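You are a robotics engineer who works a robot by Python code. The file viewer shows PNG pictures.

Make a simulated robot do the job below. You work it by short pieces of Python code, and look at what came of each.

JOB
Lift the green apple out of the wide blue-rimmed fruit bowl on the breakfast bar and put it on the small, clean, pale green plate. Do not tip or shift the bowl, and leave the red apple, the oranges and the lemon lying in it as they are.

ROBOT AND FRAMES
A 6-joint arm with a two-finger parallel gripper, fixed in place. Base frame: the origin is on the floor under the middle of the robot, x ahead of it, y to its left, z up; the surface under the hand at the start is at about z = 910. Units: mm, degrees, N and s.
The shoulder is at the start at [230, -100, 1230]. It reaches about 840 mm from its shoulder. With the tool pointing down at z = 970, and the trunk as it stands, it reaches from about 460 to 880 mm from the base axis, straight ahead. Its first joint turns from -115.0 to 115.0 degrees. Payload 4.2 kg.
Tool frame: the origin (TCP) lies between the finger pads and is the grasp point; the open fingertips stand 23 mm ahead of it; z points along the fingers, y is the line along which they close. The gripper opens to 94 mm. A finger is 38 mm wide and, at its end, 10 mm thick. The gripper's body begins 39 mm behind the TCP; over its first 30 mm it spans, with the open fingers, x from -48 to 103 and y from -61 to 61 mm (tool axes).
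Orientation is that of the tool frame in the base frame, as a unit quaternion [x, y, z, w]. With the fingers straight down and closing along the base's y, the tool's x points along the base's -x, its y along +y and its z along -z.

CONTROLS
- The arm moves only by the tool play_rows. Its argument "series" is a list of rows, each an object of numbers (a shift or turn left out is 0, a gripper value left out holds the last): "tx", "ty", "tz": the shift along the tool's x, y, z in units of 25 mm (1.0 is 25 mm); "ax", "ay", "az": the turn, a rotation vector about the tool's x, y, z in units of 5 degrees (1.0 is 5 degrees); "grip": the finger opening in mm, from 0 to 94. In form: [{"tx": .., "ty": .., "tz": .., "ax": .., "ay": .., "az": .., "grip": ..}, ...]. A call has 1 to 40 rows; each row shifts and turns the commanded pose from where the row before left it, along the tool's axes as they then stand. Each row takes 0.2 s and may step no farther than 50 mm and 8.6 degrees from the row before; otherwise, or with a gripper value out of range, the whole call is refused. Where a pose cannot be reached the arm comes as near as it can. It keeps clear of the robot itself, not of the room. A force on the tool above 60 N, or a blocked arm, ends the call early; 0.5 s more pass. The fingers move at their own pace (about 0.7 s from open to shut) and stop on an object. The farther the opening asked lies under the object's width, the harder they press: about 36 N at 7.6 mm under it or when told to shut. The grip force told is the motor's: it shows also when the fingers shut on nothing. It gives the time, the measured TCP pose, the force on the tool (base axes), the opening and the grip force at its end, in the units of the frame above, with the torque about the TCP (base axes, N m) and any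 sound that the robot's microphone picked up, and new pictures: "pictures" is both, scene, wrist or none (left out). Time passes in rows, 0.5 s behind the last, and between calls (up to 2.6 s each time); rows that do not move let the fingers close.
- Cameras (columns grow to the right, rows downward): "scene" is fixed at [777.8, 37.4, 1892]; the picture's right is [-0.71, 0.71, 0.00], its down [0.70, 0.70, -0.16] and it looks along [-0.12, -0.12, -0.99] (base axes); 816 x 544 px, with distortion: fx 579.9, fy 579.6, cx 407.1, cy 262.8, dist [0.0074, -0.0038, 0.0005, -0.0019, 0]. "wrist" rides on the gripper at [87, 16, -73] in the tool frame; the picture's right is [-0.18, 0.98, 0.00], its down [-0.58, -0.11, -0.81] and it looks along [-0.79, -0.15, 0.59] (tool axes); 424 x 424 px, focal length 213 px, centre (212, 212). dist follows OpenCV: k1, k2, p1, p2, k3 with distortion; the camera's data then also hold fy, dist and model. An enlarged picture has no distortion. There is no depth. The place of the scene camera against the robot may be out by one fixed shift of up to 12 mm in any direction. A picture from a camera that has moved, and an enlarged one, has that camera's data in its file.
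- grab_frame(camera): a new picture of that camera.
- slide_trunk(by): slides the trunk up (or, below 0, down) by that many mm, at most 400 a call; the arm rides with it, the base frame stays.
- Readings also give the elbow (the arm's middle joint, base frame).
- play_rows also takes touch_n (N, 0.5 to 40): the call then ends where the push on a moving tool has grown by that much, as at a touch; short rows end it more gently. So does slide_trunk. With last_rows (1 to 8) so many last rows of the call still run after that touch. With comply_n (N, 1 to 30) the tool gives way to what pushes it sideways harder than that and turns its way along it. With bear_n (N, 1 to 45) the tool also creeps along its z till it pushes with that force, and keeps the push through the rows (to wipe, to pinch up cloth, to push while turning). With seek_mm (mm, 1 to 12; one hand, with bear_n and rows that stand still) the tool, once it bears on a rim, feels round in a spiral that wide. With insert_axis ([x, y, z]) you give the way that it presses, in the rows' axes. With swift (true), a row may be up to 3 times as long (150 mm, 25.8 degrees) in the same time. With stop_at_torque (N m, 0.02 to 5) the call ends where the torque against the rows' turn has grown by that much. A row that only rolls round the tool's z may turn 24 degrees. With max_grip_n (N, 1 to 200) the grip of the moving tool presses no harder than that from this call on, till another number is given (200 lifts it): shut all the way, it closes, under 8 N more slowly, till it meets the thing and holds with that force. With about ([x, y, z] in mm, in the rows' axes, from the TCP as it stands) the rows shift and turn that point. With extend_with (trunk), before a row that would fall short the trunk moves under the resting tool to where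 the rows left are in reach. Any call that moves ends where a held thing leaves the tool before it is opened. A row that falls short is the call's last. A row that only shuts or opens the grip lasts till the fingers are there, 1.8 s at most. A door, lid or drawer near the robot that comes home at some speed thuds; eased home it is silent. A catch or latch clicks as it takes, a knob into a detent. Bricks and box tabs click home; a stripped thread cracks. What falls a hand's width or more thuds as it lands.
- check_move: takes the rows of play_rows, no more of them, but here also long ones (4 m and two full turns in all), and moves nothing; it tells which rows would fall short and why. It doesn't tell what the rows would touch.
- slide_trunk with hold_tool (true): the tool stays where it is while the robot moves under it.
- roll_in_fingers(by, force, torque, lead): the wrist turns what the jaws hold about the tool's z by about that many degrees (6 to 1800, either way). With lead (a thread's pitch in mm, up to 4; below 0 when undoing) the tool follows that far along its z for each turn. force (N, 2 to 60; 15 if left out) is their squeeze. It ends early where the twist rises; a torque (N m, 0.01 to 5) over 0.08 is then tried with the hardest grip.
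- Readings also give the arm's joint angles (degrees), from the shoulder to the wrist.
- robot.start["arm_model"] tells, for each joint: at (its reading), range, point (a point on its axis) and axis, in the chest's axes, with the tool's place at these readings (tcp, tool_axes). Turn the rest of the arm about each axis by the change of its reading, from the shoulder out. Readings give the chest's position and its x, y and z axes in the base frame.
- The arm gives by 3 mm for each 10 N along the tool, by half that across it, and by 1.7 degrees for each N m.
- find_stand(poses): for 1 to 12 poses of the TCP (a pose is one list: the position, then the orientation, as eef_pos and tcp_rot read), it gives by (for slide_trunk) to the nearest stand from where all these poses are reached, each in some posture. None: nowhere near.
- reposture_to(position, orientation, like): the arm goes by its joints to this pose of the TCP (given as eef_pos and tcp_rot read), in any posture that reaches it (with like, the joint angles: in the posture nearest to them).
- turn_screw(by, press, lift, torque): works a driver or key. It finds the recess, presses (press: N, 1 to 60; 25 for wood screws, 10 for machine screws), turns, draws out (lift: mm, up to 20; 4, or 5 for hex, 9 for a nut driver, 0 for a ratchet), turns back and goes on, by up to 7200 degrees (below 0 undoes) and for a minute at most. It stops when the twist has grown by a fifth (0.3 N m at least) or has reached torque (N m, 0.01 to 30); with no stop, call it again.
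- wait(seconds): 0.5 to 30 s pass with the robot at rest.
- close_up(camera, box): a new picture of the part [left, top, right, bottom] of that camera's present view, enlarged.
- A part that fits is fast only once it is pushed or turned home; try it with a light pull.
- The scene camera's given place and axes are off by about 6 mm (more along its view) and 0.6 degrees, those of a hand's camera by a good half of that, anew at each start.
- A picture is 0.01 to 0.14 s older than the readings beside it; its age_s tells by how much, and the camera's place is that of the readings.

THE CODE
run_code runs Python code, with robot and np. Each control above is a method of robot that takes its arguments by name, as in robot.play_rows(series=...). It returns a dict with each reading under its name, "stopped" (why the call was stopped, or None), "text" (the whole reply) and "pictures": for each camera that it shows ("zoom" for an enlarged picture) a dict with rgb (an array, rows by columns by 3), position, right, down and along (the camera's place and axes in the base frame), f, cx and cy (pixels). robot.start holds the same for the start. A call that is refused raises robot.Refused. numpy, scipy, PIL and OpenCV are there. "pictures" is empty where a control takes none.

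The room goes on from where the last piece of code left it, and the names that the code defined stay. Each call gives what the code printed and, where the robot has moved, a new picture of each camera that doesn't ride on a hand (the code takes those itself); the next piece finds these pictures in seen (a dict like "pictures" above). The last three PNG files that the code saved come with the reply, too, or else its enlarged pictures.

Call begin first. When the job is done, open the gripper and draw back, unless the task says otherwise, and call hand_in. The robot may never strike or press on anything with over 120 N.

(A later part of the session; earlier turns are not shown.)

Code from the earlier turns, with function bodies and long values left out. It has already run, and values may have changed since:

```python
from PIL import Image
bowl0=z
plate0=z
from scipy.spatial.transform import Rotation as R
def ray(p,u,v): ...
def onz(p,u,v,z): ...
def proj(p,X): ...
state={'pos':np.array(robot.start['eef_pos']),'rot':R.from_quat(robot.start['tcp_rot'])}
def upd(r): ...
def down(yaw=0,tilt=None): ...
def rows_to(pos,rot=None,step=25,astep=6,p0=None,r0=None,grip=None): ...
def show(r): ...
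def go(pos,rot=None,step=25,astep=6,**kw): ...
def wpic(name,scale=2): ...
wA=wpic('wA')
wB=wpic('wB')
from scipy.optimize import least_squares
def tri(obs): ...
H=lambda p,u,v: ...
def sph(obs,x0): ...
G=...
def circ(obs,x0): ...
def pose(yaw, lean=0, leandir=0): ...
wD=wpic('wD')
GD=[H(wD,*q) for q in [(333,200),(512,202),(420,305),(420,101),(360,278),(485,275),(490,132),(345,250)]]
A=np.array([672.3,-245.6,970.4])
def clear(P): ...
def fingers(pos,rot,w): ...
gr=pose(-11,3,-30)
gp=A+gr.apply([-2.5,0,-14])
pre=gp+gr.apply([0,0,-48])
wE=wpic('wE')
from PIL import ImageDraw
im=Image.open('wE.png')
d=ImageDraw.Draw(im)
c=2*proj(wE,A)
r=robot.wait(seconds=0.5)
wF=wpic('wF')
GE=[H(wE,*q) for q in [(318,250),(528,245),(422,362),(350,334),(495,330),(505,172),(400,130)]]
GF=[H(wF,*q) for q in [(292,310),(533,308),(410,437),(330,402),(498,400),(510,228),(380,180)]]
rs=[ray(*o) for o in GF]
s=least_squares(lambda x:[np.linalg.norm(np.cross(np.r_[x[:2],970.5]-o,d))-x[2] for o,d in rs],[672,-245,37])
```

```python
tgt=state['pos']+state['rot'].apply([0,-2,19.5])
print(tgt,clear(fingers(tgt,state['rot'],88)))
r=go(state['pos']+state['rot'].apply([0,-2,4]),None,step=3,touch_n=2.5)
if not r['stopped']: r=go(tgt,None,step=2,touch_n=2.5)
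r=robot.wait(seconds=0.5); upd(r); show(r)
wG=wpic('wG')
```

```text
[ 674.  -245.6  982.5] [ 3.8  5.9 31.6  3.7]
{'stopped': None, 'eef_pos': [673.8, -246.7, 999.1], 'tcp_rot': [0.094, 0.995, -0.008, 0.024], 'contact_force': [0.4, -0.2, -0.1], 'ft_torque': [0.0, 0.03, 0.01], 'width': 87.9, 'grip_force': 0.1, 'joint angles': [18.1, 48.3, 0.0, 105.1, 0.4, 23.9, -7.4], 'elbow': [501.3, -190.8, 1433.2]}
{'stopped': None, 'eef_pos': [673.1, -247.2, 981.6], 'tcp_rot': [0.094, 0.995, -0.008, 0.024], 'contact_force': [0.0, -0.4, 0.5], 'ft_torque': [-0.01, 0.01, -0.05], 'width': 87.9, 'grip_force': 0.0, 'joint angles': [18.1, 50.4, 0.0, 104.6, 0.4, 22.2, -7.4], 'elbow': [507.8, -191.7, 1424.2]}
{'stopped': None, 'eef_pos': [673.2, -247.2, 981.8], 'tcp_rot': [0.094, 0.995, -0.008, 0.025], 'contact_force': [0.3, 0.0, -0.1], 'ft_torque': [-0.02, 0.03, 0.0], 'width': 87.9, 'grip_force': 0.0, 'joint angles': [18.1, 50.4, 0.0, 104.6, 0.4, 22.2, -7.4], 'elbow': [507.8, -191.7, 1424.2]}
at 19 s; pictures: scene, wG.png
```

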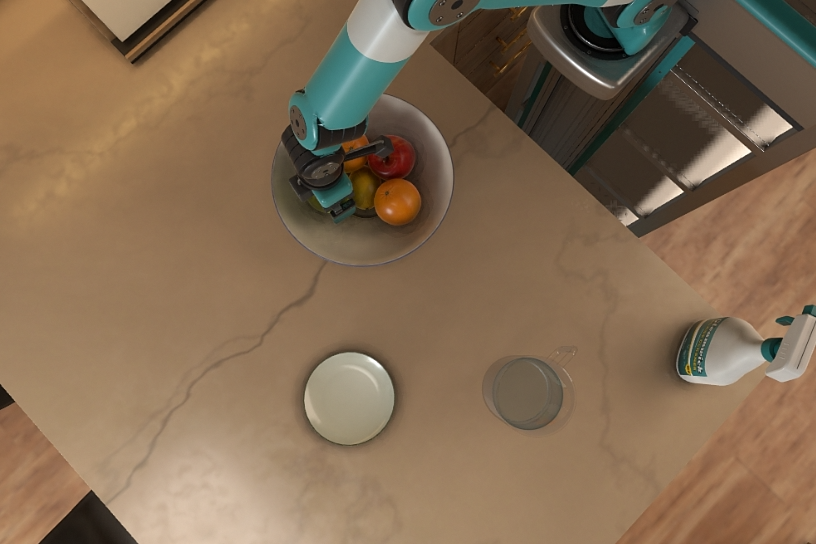

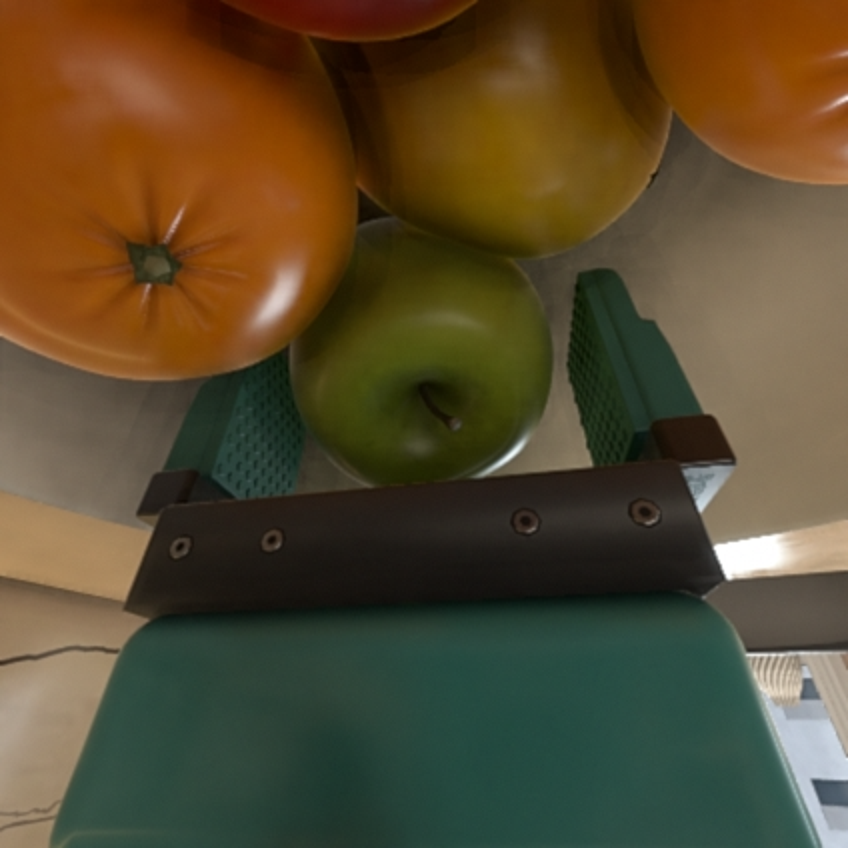

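```python
r=robot.play_rows(series=[{'tz':0.04,'ty':0.02},{'tz':0.04}],touch_n=2);upd(r);show(r)
r=robot.play_rows(series=[{'grip':0},{},{},{}],max_grip_n=15);upd(r);show(r)
r=robot.wait(seconds=0.6); upd(r); show(r)
grasp_pos=state['pos'].copy();grasp_rot=state['rot']
wH=wpic('wH')
```

```text
{'stopped': None, 'eef_pos': [672.4, -246.1, 980.0], 'tcp_rot': [0.094, 0.995, -0.008, 0.025], 'contact_force': [-0.1, -0.3, 0.1], 'ft_torque': [0.04, -0.01, 0.0], 'width': 87.9, 'grip_force': 0.2, 'joint angles': [18.0, 50.8, 0.0, 104.4, 0.4, 22.0, -7.3], 'elbow': [508.8, -190.3, 1420.3]}
{'stopped': None, 'eef_pos': [673.9, -246.2, 980.5], 'tcp_rot': [0.094, 0.995, -0.009, 0.024], 'contact_force': [1.0, -1.2, 0.3], 'ft_torque': [-0.03, 0.0, 0.0], 'width': 71.9, 'grip_force': 13.9, 'joint angles': [18.0, 50.8, 0.0, 104.3, 0.4, 22.0, -7.3], 'elbow': [508.8, -190.3, 1420.3]}
{'stopped': None, 'eef_pos': [673.8, -246.0, 980.7], 'tcp_rot': [0.094, 0.995, -0.009, 0.024], 'contact_force': [1.9, -2.5, 0.0], 'ft_torque': [-0.01, -0.01, 0.0], 'width': 71.9, 'grip_force': 13.3, 'joint angles': [18.0, 50.7, 0.0, 104.4, 0.5, 22.0, -7.3], 'elbow': [508.8, -190.3, 1420.3]}
at 23 s; pictures: scene, wH.png
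```

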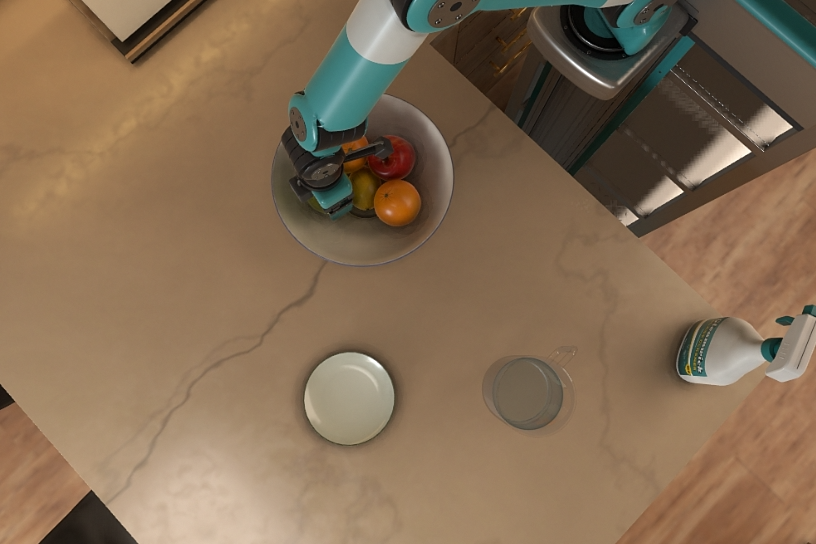

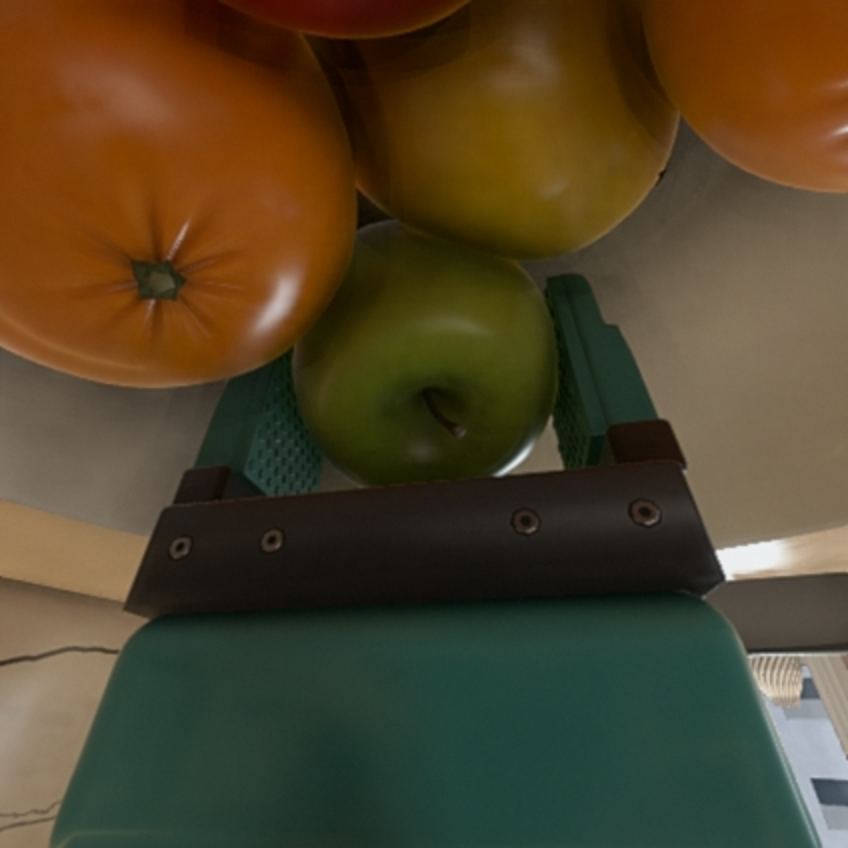

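```python
r=go(grasp_pos+[2.5,-1,12],None,step=1.2)
wI=wpic('wI')
r=go(grasp_pos+[4,-1,40],None,step=2.5)
r=robot.wait(seconds=1); upd(r); show(r)
wJ=wpic('wJ')
```

```text
{'stopped': None, 'eef_pos': [675.2, -246.1, 993.2], 'tcp_rot': [0.094, 0.995, -0.008, 0.023], 'contact_force': [-0.5, 0.3, -1.0], 'ft_torque': [0.02, 0.0, -0.05], 'width': 71.9, 'grip_force': 13.8, 'joint angles': [18.0, 49.2, 0.0, 104.2, 0.4, 23.7, -7.3], 'elbow': [503.2, -187.2, 1431.0]}
{'stopped': None, 'eef_pos': [678.1, -248.0, 1019.2], 'tcp_rot': [0.094, 0.995, -0.008, 0.023], 'contact_force': [0.4, -0.5, -1.5], 'ft_torque': [-0.01, -0.01, -0.02], 'width': 71.9, 'grip_force': 13.4, 'joint angles': [18.0, 45.9, 0.0, 104.2, 0.4, 27.0, -7.3], 'elbow': [493.2, -185.2, 1448.7]}
{'stopped': None, 'eef_pos': [678.0, -248.1, 1019.4], 'tcp_rot': [0.094, 0.995, -0.008, 0.024], 'contact_force': [-0.2, 0.3, -1.4], 'ft_torque': [0.01, 0.0, 0.0], 'width': 71.9, 'grip_force': 14.0, 'joint angles': [18.0, 45.9, 0.0, 104.2, 0.4, 27.0, -7.3], 'elbow': [493.2, -185.2, 1448.7]}
at 30 s; pictures: scene, wI.png, wJ.png
```

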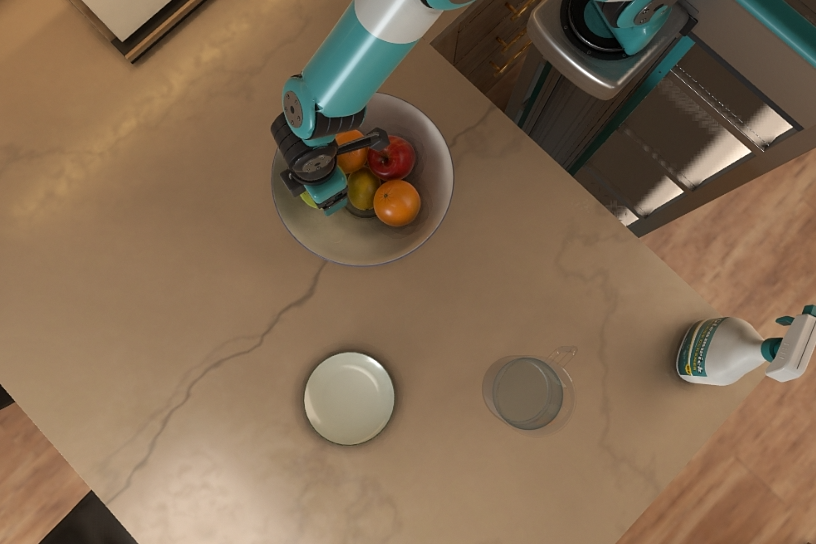

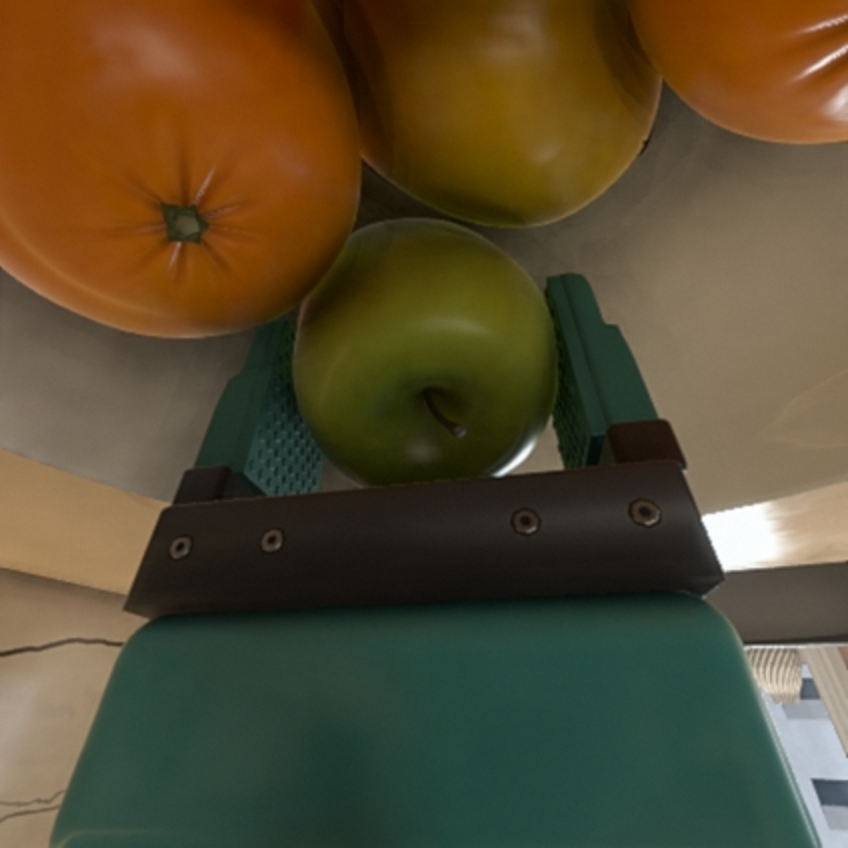

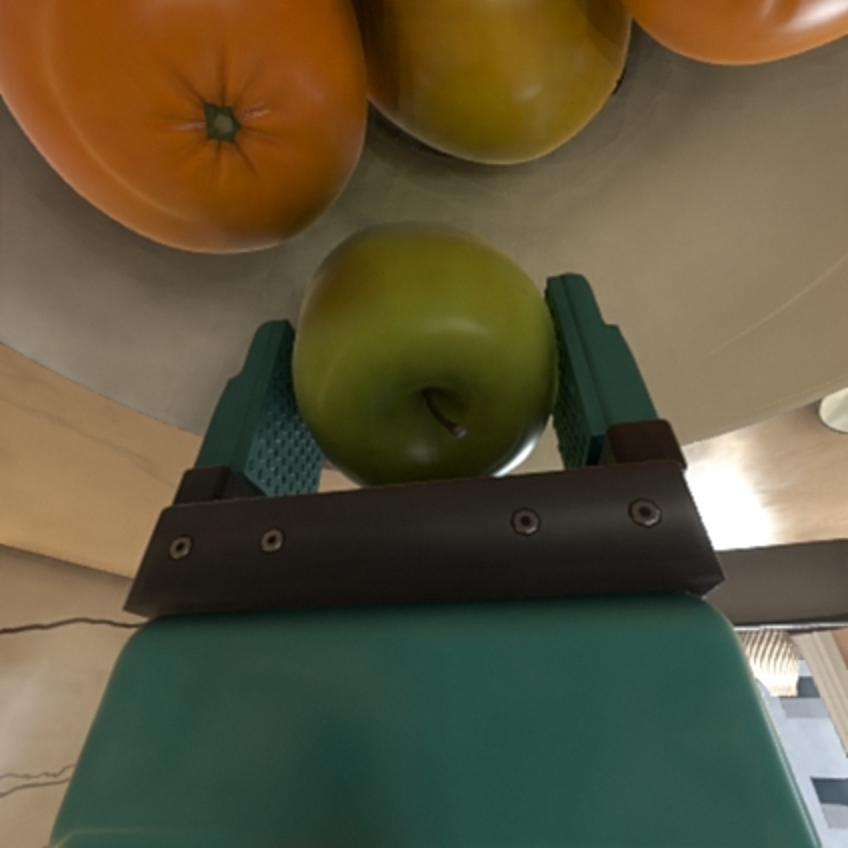

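```python
r=go([680,-248,1110],None,step=10)
rot1=pose(20,3,0); rot2=pose(-30,8,0)
rows=rows_to([790,-70,1100],rot1,step=15,astep=4)
print(robot.check_move(series=rows)['text'])
r=go([790,-70,1100],rot1,step=15,astep=4)
r=robot.wait(seconds=0.5); upd(r)
wK=wpic('wK')
b1=robot.close_up(camera='scene',box=[262,80,466,276])['pictures']['zoom'];Image.fromarray(b1['rgb']).save('bowl1.png')
```

```text
{'stopped': None, 'eef_pos': [678.5, -247.2, 1111.9], 'tcp_rot': [0.094, 0.995, -0.008, 0.024], 'contact_force': [-0.3, 0.0, -1.8], 'ft_torque': [-0.02, 0.0, 0.03], 'width': 71.9, 'grip_force': 13.4, 'joint angles': [18.0, 34.9, 0.0, 103.6, 0.5, 38.7, -7.4], 'elbow': [449.4, -171.5, 1496.0]}
every row is in reach
{'stopped': None, 'eef_pos': [793.0, -71.2, 1096.0], 'tcp_rot': [-0.172, 0.985, -0.006, 0.024], 'contact_force': [0.1, -0.4, -1.0], 'ft_torque': [0.02, 0.02, 0.03], 'width': 71.9, 'grip_force': 13.7, 'joint angles': [-3.2, 48.6, 0.0, 79.1, 0.6, 49.5, -17.1], 'elbow': [516.6, -85.1, 1435.4]}
at 36 s; pictures: scene, wK.png, bowl1.png
```

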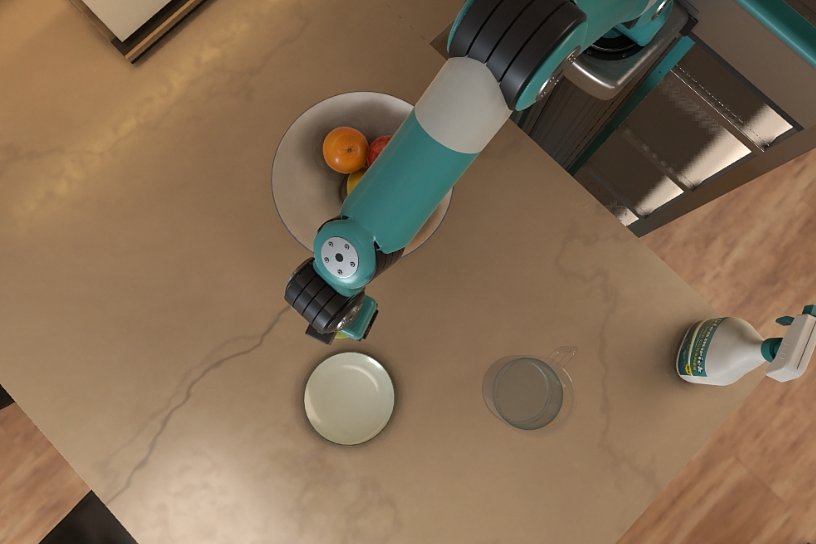

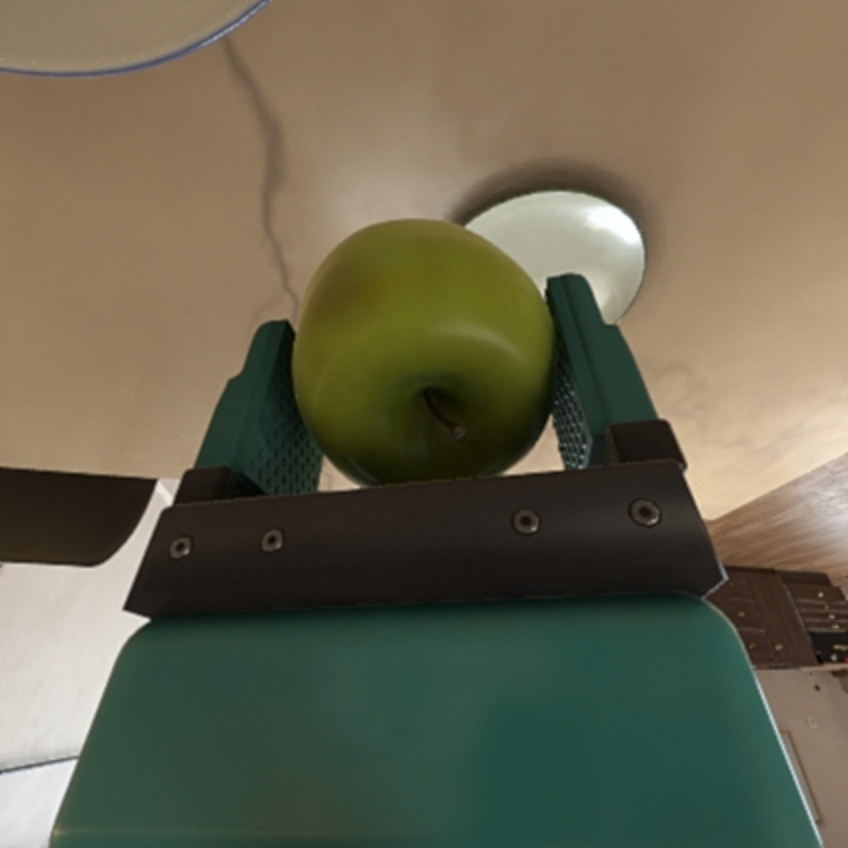

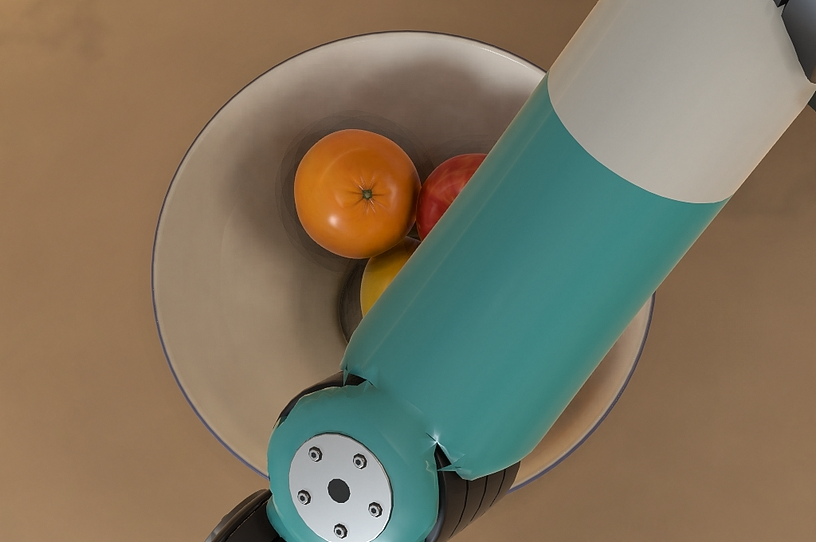

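```python
PL=[H(wK,*q) for q in [(468,224),(510,199),(555,190),(610,203),(640,232),(646,260),(635,298),(617,322)]]+[H(wA,*q) for q in [(668,311),(700,295),(740,290),(775,299),(785,320),(765,355),(715,385)]]+[H(wD,*q) for q in [(754,380),(775,338),(830,296),(770,402),(810,407)]]+[H(wB,*q) for q in [(745,380),(790,403),(755,440)]]
print('plate',circ(PL,[888,15,925,74]))
ax_w=np.array([np.sin(np.radians(24))*np.cos(np.radians(145)),np.sin(np.radians(24))*np.sin(np.radians(145)),np.cos(np.radians(24))])
ax_t=grasp_rot.inv().apply(ax_w); c_t=grasp_rot.inv().apply(np.array([673,-245.8,968.5])-grasp_pos)
print(ax_t*100,c_t)
v=np.cross(ax_w,[0,0,1]);up=R.from_rotvec(v/np.linalg.norm(v)*np.radians(24))*grasp_rot
for dy in (-110,-120,-130,-140):
    q=R.from_euler('z',dy,degrees=True)*up
    zt=q.apply([0,0,1]); p=np.array([887,19,950])-q.apply(c_t)
    F=fingers(p,q,90); i=F[:,2].argmin()
    body=p+q.apply([[x,y,-39] for x in(-48,103) for y in(-61,61)])
    ql=list(map(float,q.as_quat()))
    print(dy,'lean',np.degrees(np.arccos(-zt[2])).round(1),'az',np.degrees(np.arctan2(zt[1],zt[0])).round(1),p,'lowest finger',F[i],'body',body[:,2].min().round(1),robot.find_stand(poses=[list(map(float,p))+ql,list(map(float,p+[0,0,80]))+ql])['text'])
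```

```text
plate (array([891.8,  22.9, 917. ,  74.9]), array([ 0. ,  0.8,  0.8, -0.1,  0.1, -0.3, -1. , -1.1, -1.9,  0.5, -1.4,
        0.1,  1.7,  2.7,  1. , -0.5,  0.9,  0.9, -0.2, -0.4, -0.5, -0.4,
       -1.7]))
[ 32.5  15.4 -93.3] [ 1.4  0.2 12.1]
-110 lean 21.1 az 33.7 [882.5  15.5 960.8] lowest finger [834.7  33.6 924.7] body 972.2 by: 0.0
-120 lean 21.1 az 23.7 [882.   16.3 960.8] lowest finger [838.1  42.4 924.7] body 972.2 by: 0.0
-130 lean 21.1 az 13.7 [881.6  17.2 960.8] lowest finger [842.9  50.6 924.7] body 972.2 by: 0.0
-140 lean 21.1 az 3.7 [881.4  18.2 960.8] lowest finger [849.   57.7 924.7] body 972.2 by: 0.0
at 36 s; pictures: scene
```

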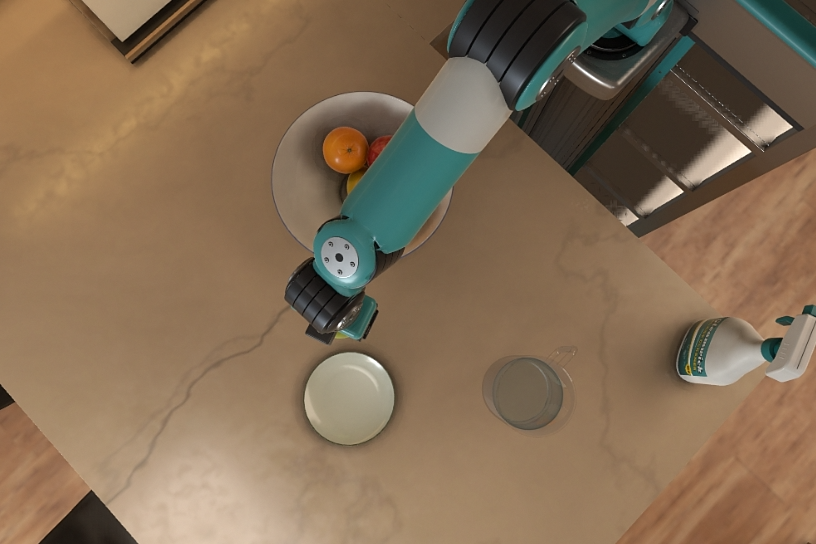

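```python
u_t=np.array([0.30,0.09,-0.95]);u_t/=np.linalg.norm(u_t)
uw=grasp_rot.apply(u_t);v=np.cross(uw,[0,0,1]);up=R.from_rotvec(v/np.linalg.norm(v)*np.arccos(uw[2]))*grasp_rot
zt=up.apply([0,0,1]);az=np.degrees(np.arctan2(zt[1],zt[0]))
pq=R.from_euler('z',18-az,degrees=True)*up
PC=np.array([889,21,950.]);pp=PC-pq.apply(c_t)
F=fingers(pp,pq,84);print(az,pp,F[F[:,2].argmin()],'apple tilt',np.degrees(np.arccos(pq.apply(ax_t)[2])))
mid=np.array([800,-55,1090.]);rmid=pose(-135,3,10)
r1=rows_to(mid,rmid,astep=6); r2=rows_to(pp+[0,0,70],pq,step=12,astep=3,p0=mid,r0=rmid); r3=rows_to(pp+[0,0,-10],pq,step=40,p0=pp+[0,0,70],r0=pq)
print(len(r1),len(r2),robot.check_move(series=rows_to(mid,rmid,astep=20)+r2+r3)['text'])
```

```text
152.49431882288 [884.2  19.2 961.1] [847.4  53.9 928.9] apple tilt 4.082078382361663
26 11 every row is in reach
at 36 s; pictures: scene
```

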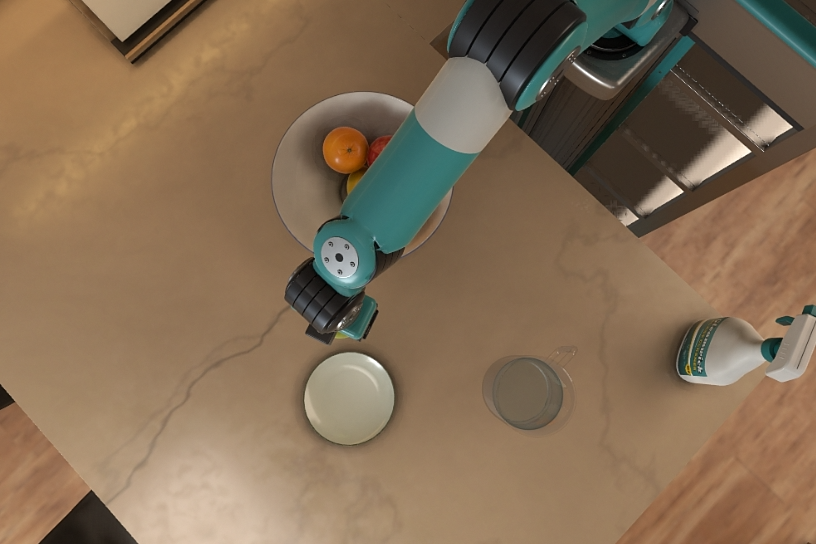

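```python
r=go(mid,rmid,astep=6)
wL=wpic('wL')
r=go(pp+[0,0,70],pq,step=10,astep=2.5)
r=robot.wait(seconds=1); upd(r); show(r)
wM=wpic('wM')
```

```text
{'stopped': None, 'eef_pos': [799.0, -53.8, 1090.1], 'tcp_rot': [0.922, 0.386, 0.023, 0.007], 'contact_force': [0.6, -0.3, -1.0], 'ft_torque': [0.03, 0.02, -0.02], 'width': 71.9, 'grip_force': 13.6, 'joint angles': [-4.5, 50.2, 0.0, 77.0, -0.2, 50.0, 139.2], 'elbow': [523.9, -78.0, 1426.4]}
{'stopped': None, 'eef_pos': [882.7, 19.3, 1032.6], 'tcp_rot': [0.942, 0.293, 0.162, -0.004], 'contact_force': [-0.3, 0.2, -2.6], 'ft_torque': [0.02, 0.0, -0.03], 'width': 71.9, 'grip_force': 13.1, 'joint angles': [-9.1, 64.9, 0.0, 59.5, -3.8, 37.1, 157.5], 'elbow': [556.9, -46.9, 1345.2]}
{'stopped': None, 'eef_pos': [882.5, 19.1, 1032.8], 'tcp_rot': [0.942, 0.293, 0.162, -0.004], 'contact_force': [0.3, 0.9, -1.4], 'ft_torque': [0.0, 0.02, 0.04], 'width': 71.9, 'grip_force': 13.8, 'joint angles': [-9.1, 64.8, 0.0, 59.6, -3.8, 37.1, 157.4], 'elbow': [559.2, -46.0, 1345.2]}
at 46 s; pictures: scene, wL.png, wM.png
```

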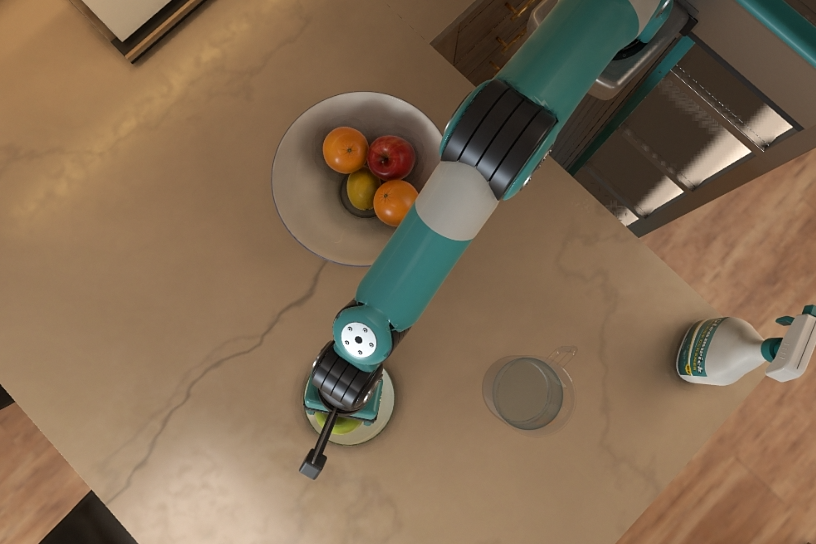

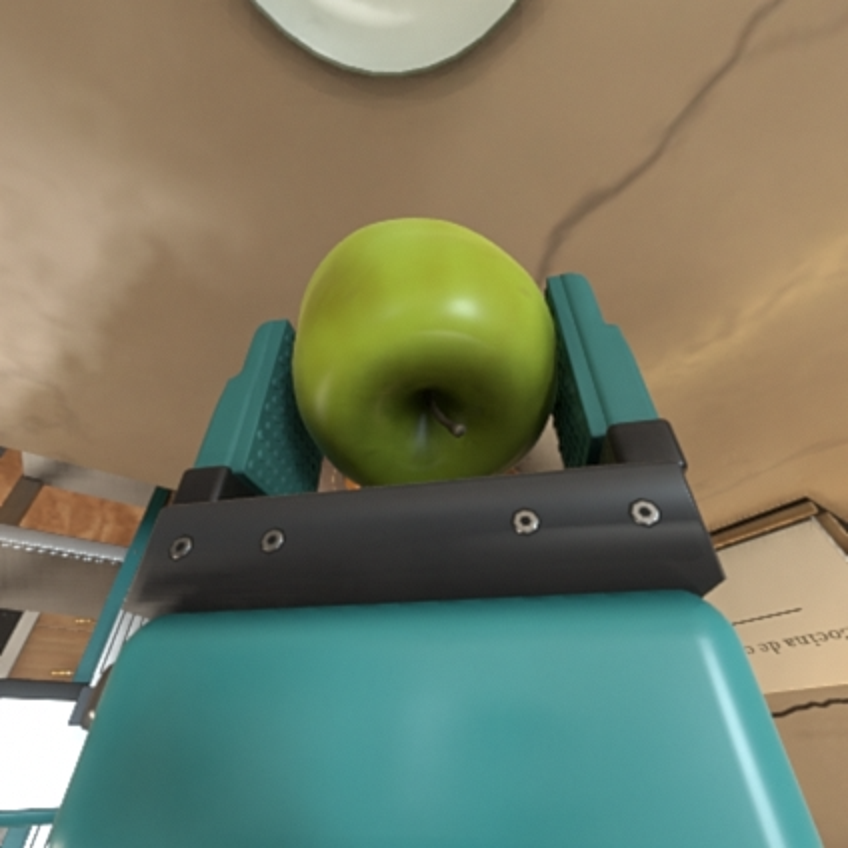

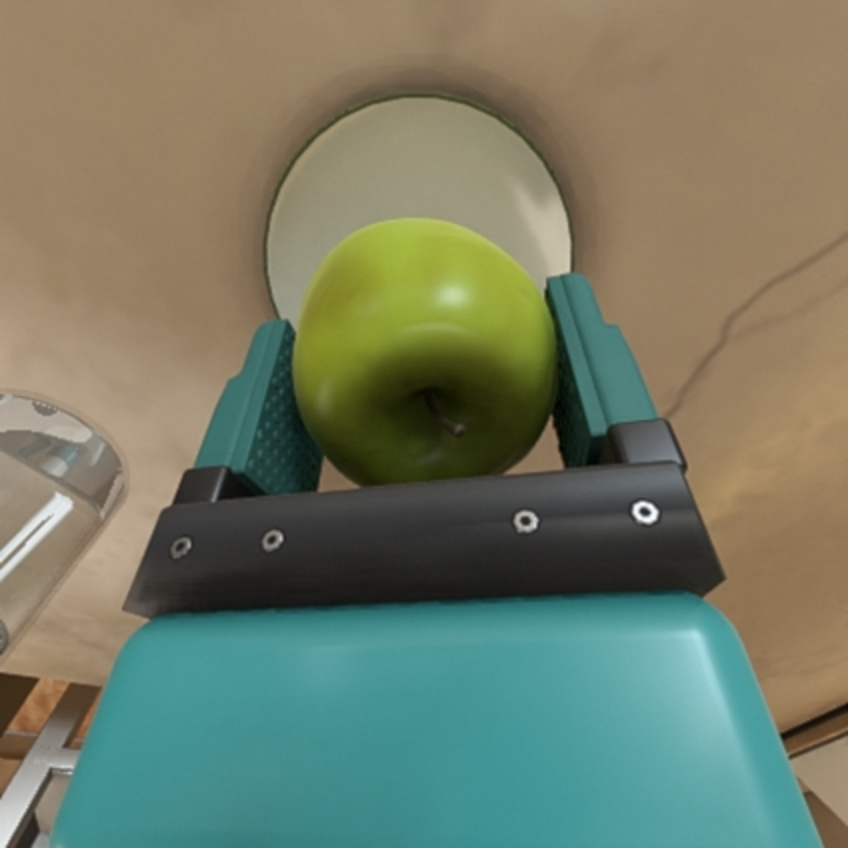

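```python
PL2=[H(wL,*q) for q in [(252,2),(310,52),(385,75),(460,55),(517,3)]]+[H(wM,*q) for q in [(277,316),(264,245),(293,162),(350,110),(420,94),(490,111),(550,167),(574,240)]]
x,e=circ(PL+PL2,[888,15,925,74]);print(x,e)
PC=np.array([x[0],x[1],950.]);pp=PC-pq.apply(c_t);print(pp)
r=go(pp+[0,0,18],pq,step=5,touch_n=3)
r=robot.wait(seconds=1); upd(r); show(r)
wN=wpic('wN')
```

```text
[882.4  16.9 925.1  72.9] [-4.2 -3.6 -3.2 -2.8 -1.  -0.2  0.8  1.6 -2.2  0.2 -1.4  0.3  2.2  3.4
  1.8  1.1  3.1  3.  -0.  -1.8  2.5 -0.1 -4.3  2.6  2.7  2.   1.3  0.4
 -1.6 -0.9 -0.8 -0.1 -0.2 -0.1 -0.2 -0.4]
[877.5  15.1 961.1]
{'stopped': None, 'eef_pos': [879.6, 13.4, 979.2], 'tcp_rot': [0.943, 0.293, 0.158, -0.003], 'contact_force': [-0.9, -0.4, -1.4], 'ft_torque': [0.0, 0.02, 0.0], 'width': 71.9, 'grip_force': 13.5, 'joint angles': [-8.8, 70.1, 0.0, 59.1, -3.4, 32.8, 156.6], 'elbow': [568.3, -46.5, 1315.7]}
{'stopped': None, 'eef_pos': [879.7, 13.5, 979.1], 'tcp_rot': [0.943, 0.293, 0.158, -0.003], 'contact_force': [0.1, -0.7, -1.8], 'ft_torque': [-0.01, 0.0, 0.0], 'width': 71.9, 'grip_force': 13.6, 'joint angles': [-8.8, 70.1, 0.0, 59.0, -3.4, 32.8, 156.6], 'elbow': [569.7, -48.0, 1310.7]}
at 49 s; pictures: scene, wN.png
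```

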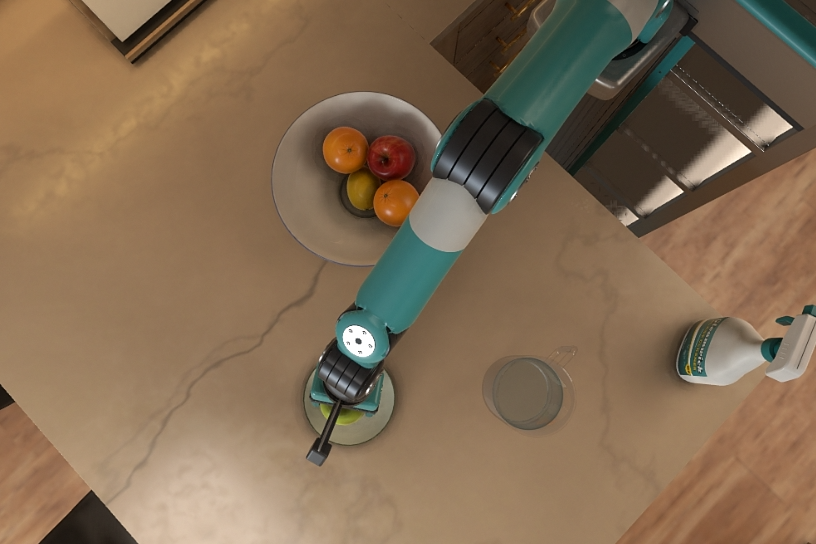

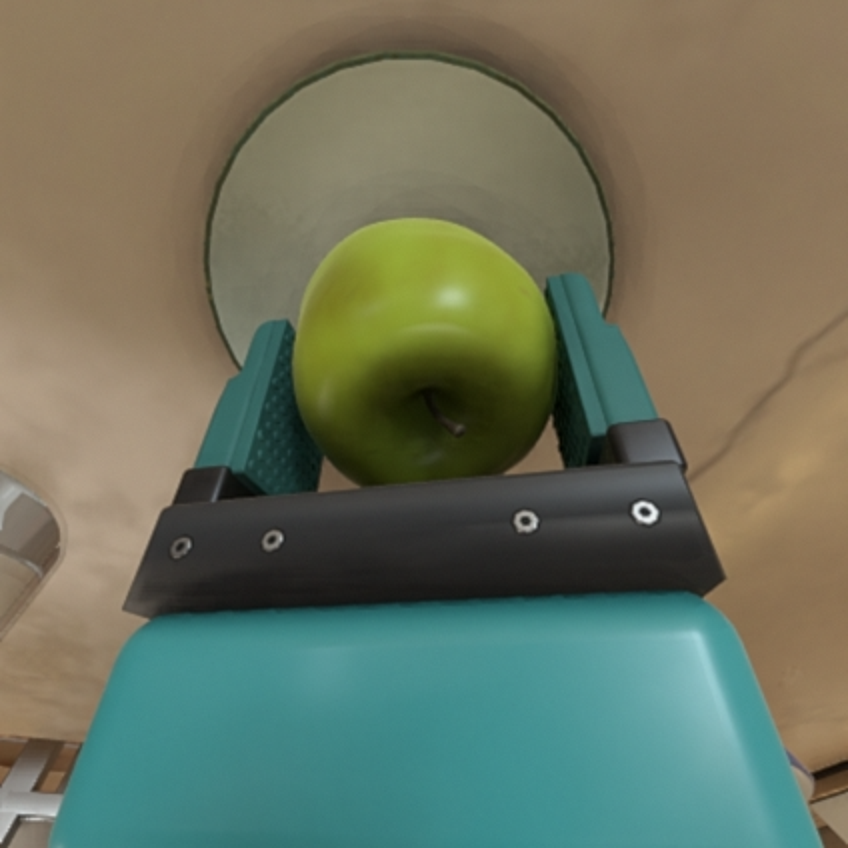

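```python
PL3=[H(wN,*q) for q in [(240,368),(215,310),(205,250),(230,160),(305,80),(415,53),(520,88),(592,175),(613,250),(605,312)]]
print(circ(PL3+PL2,[888,15,925,74])[0], 'apple',state['pos']+state['rot'].apply(c_t))
r=go([879.5,16,950],None,step=1.2,touch_n=2.5)
r=robot.wait(seconds=1); upd(r); show(r)
wO=wpic('wO')
```

```text
[880.1  16.7 916.7  74.9] apple [884.5  15.3 968. ]
{'stopped': "stopped in row 18: the force on the tool changed by as much as was asked; the commanded pose now lies on the row's line, as far along as the tool got", 'eef_pos': [878.6, 16.0, 959.0], 'tcp_rot': [0.943, 0.293, 0.158, -0.003], 'contact_force': [0.7, -0.4, -1.2], 'ft_torque': [-0.02, 0.01, -0.03], 'width': 71.9, 'grip_force': 14.0, 'joint angles': [-9.0, 72.4, 0.0, 58.1, -3.3, 31.6, 156.6], 'elbow': [568.6, -44.7, 1302.0]}
{'stopped': None, 'eef_pos': [878.7, 16.0, 959.2], 'tcp_rot': [0.943, 0.293, 0.158, -0.003], 'contact_force': [0.1, -0.8, -1.5], 'ft_torque': [-0.05, 0.02, 0.01], 'width': 71.9, 'grip_force': 13.2, 'joint angles': [-9.0, 72.3, 0.0, 58.1, -3.3, 31.6, 156.6], 'elbow': [568.6, -44.7, 1302.0]}
at 54 s; pictures: scene, wO.png
```

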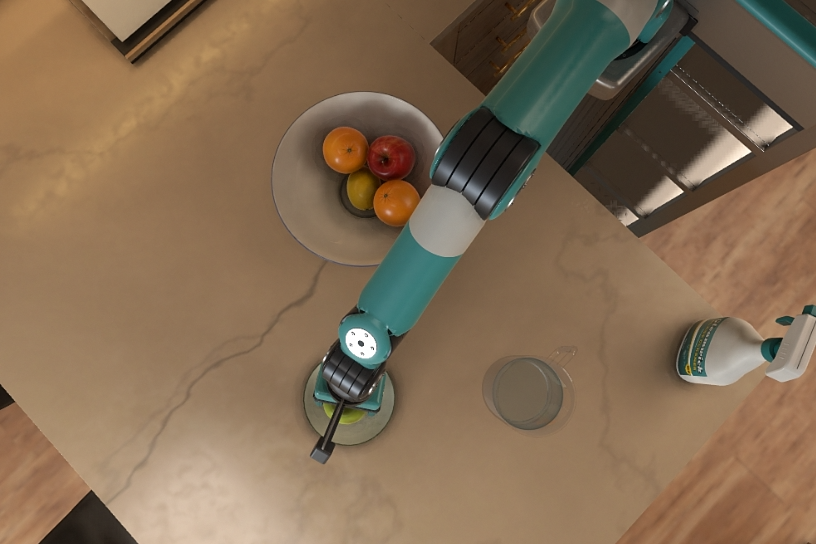

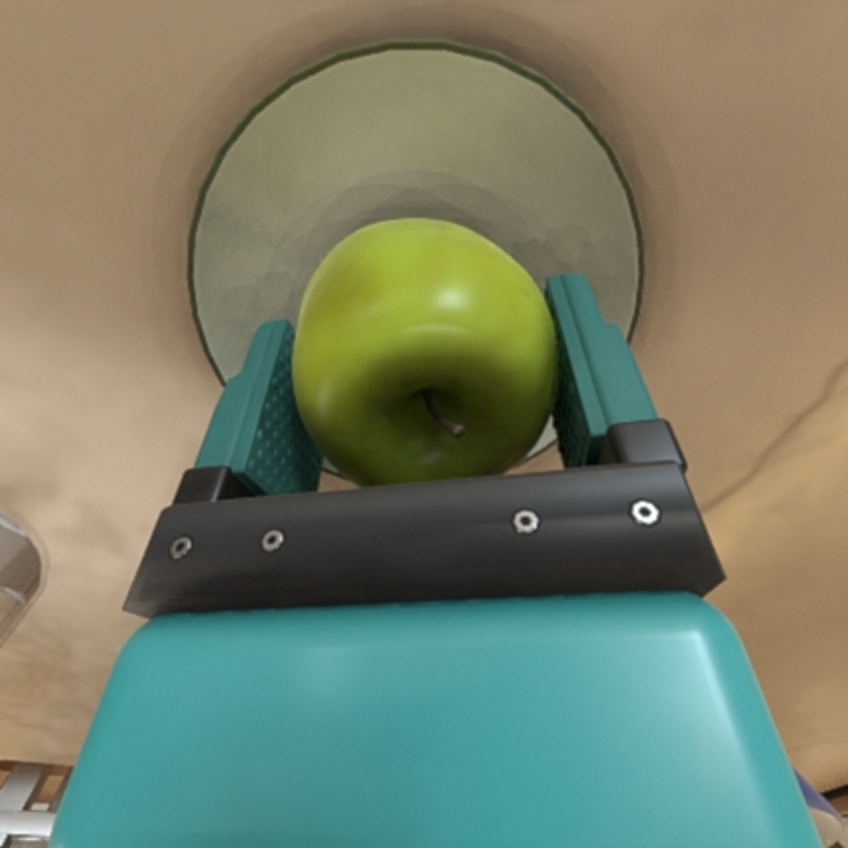

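```python
for i in range(8):
    d=state['rot'].inv().apply([0,0,-0.8])/25
    r=robot.play_rows(series=[dict(tx=float(d[0]),ty=float(d[1]),tz=float(d[2]))]+[{}]*5);upd(r)
    print(r['stopped'],r['eef_pos'],r['contact_force'],r['ft_torque'],r['width'])
    if r['contact_force'][2]>0: break
r=robot.wait(seconds=1); upd(r); show(r)
```

```text
None [878.7, 15.9, 959.7] [-0.2, 0.4, 0.3] [0.0, -0.06, -0.03] 71.9
{'stopped': None, 'eef_pos': [878.6, 15.9, 959.7], 'tcp_rot': [0.943, 0.293, 0.158, -0.002], 'contact_force': [-0.5, 0.0, -0.4], 'ft_torque': [-0.04, -0.04, -0.02], 'width': 71.9, 'grip_force': 13.6, 'joint angles': [-9.1, 72.3, 0.0, 58.3, -3.2, 31.3, 156.7], 'elbow': [570.4, -44.8, 1304.7]}
at 57 s; pictures: scene
```

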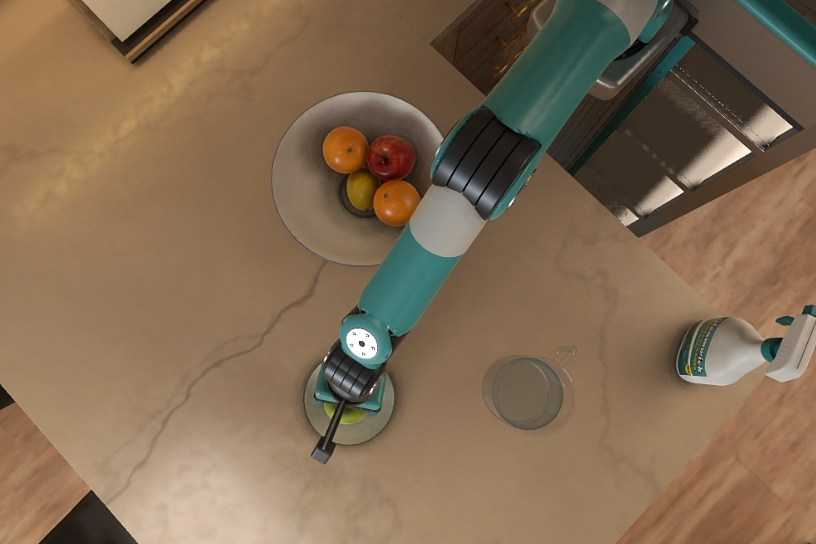

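```python
r=robot.play_rows(series=[{'grip':76},{},{'grip':80},{},{'grip':85},{},{}]);upd(r);show(r)
r=robot.wait(seconds=1.5); upd(r); show(r)
wP=wpic('wP')
```

```text
{'stopped': None, 'eef_pos': [878.9, 15.9, 959.4], 'tcp_rot': [0.943, 0.294, 0.158, -0.002], 'contact_force': [-0.1, 0.1, 0.7], 'ft_torque': [0.02, 0.01, 0.01], 'width': 85.2, 'grip_force': 0.0, 'joint angles': [-9.1, 72.4, 0.0, 58.2, -3.2, 31.4, 156.7], 'elbow': [569.5, -46.9, 1300.9]}
{'stopped': None, 'eef_pos': [878.9, 15.9, 959.5], 'tcp_rot': [0.943, 0.294, 0.158, -0.002], 'contact_force': [0.2, -0.1, 0.6], 'ft_torque': [0.0, -0.03, 0.0], 'width': 85.2, 'grip_force': 0.1, 'joint angles': [-9.1, 72.4, 0.0, 58.2, -3.2, 31.4, 156.6], 'elbow': [569.5, -46.9, 1300.9]}
at 60 s; pictures: scene, wP.png
```

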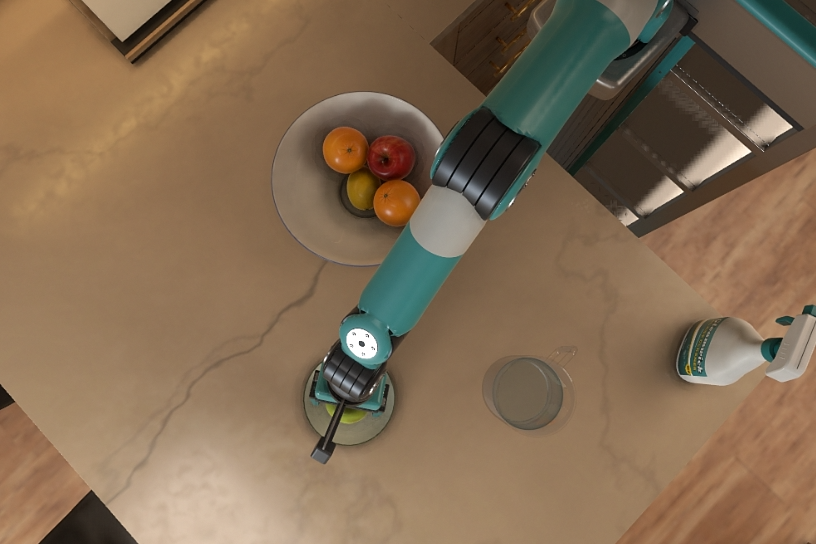

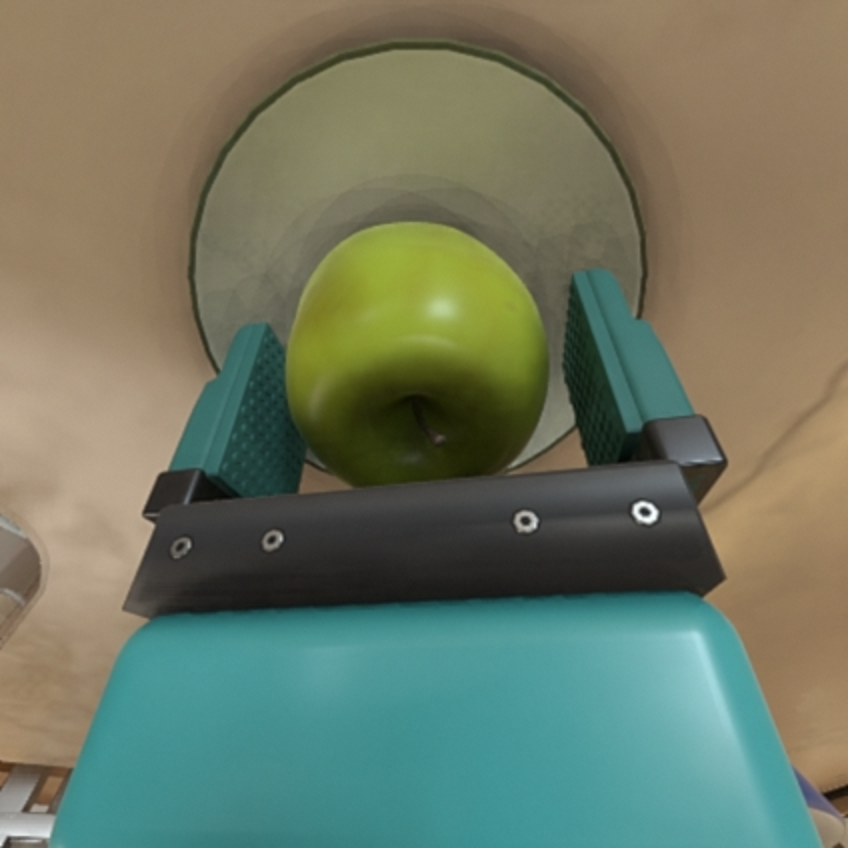

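```python
r=robot.play_rows(series=[{'tz':-0.12,'grip':89},{'tz':-0.16,'grip':94}]+[{'tz':-0.2}]*4+[{'tz':-0.5}]*7);upd(r);show(r)
wQ=wpic('wQ')
```

```text
{'stopped': None, 'eef_pos': [843.1, 4.0, 1068.1], 'tcp_rot': [0.943, 0.294, 0.158, -0.002], 'contact_force': [0.8, 0.1, 0.1], 'ft_torque': [-0.01, -0.01, 0.0], 'width': 94.0, 'grip_force': 0.0, 'joint angles': [-8.3, 54.1, 0.0, 75.4, -3.5, 32.5, 156.1], 'elbow': [531.3, -53.8, 1406.8]}
at 63 s; pictures: scene, wQ.png
```

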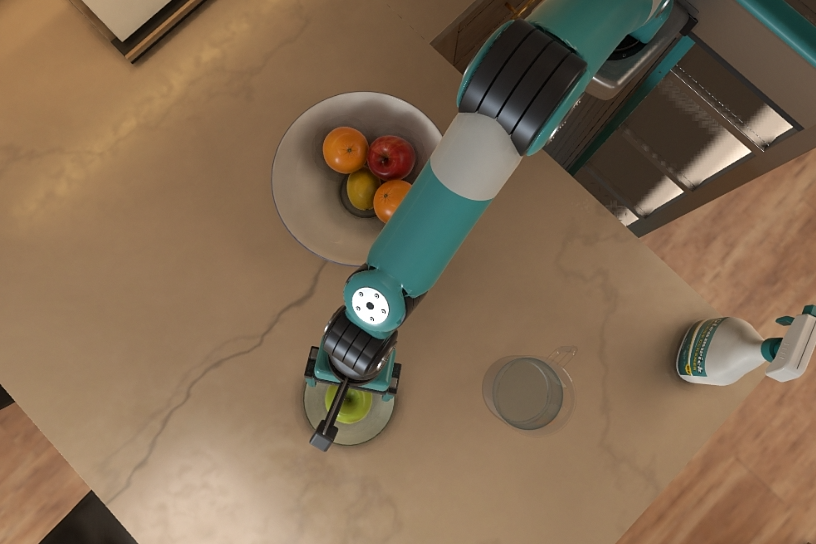

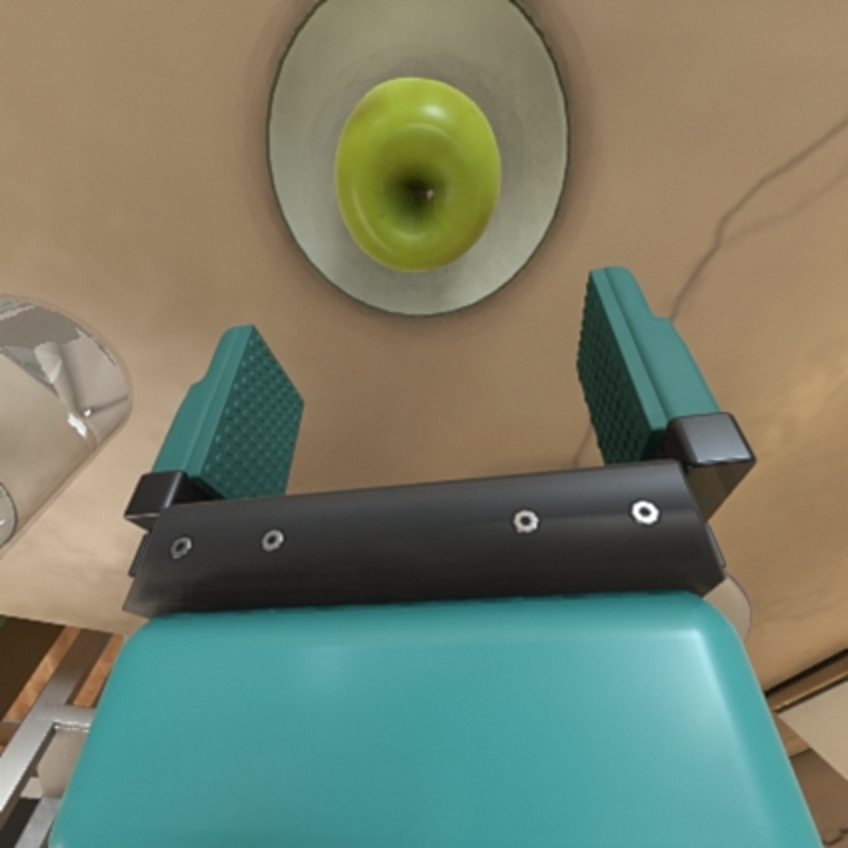

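```python
pa=[730,-10,1210];ra=down(-120);pb=[540,70,1220];rb=down(-60)
chk=robot.check_move(series=rows_to(pa,ra)+rows_to(pb,rb,p0=pa,r0=ra))['text'];print(chk)
if 'every row is in reach' in chk:
    go(pa,ra,step=20); go(pb,rb,step=20)
r=robot.wait(seconds=3);upd(r);show(r)
b2=robot.close_up(camera='scene',box=[262,80,466,276])['pictures']['zoom']
Image.fromarray(np.vstack([bowl0['rgb'],b2['rgb']])).save('bowl_cmp.png')
p2_=robot.close_up(camera='scene',box=[280,320,600,470])['pictures']['zoom']
Image.fromarray(np.vstack([plate0['rgb'],p2_['rgb']])).save('plate_cmp.png')
```

```text
every row is in reach
{'stopped': None, 'eef_pos': [732.7, -8.2, 1211.3], 'tcp_rot': [0.866, 0.5, -0.002, 0.0], 'contact_force': [0.2, 0.5, -0.1], 'ft_torque': [-0.03, -0.02, -0.02], 'width': 94.0, 'grip_force': 0.0, 'joint angles': [-10.5, 33.1, 0.0, 85.2, 0.4, 62.0, 130.1], 'elbow': [450.0, -59.4, 1504.0]}
{'stopped': None, 'eef_pos': [538.3, 71.7, 1219.3], 'tcp_rot': [0.498, 0.867, -0.001, 0.001], 'contact_force': [0.3, 0.7, -0.3], 'ft_torque': [-0.05, 0.01, -0.01], 'width': 94.0, 'grip_force': 0.0, 'joint angles': [-29.1, 9.4, 0.0, 121.0, 0.3, 49.7, 88.6], 'elbow': [312.6, -53.2, 1569.8]}
{'stopped': None, 'eef_pos': [538.5, 71.5, 1219.4], 'tcp_rot': [0.499, 0.866, -0.001, 0.0], 'contact_force': [0.2, 0.1, 0.6], 'ft_torque': [-0.02, -0.01, -0.02], 'width': 94.0, 'grip_force': 0.1, 'joint angles': [-29.0, 9.5, 0.0, 120.9, 0.2, 49.7, 88.7], 'elbow': [312.6, -53.2, 1569.8]}
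at 71 s; pictures: scene, bowl_cmp.png, plate_cmp.png
```

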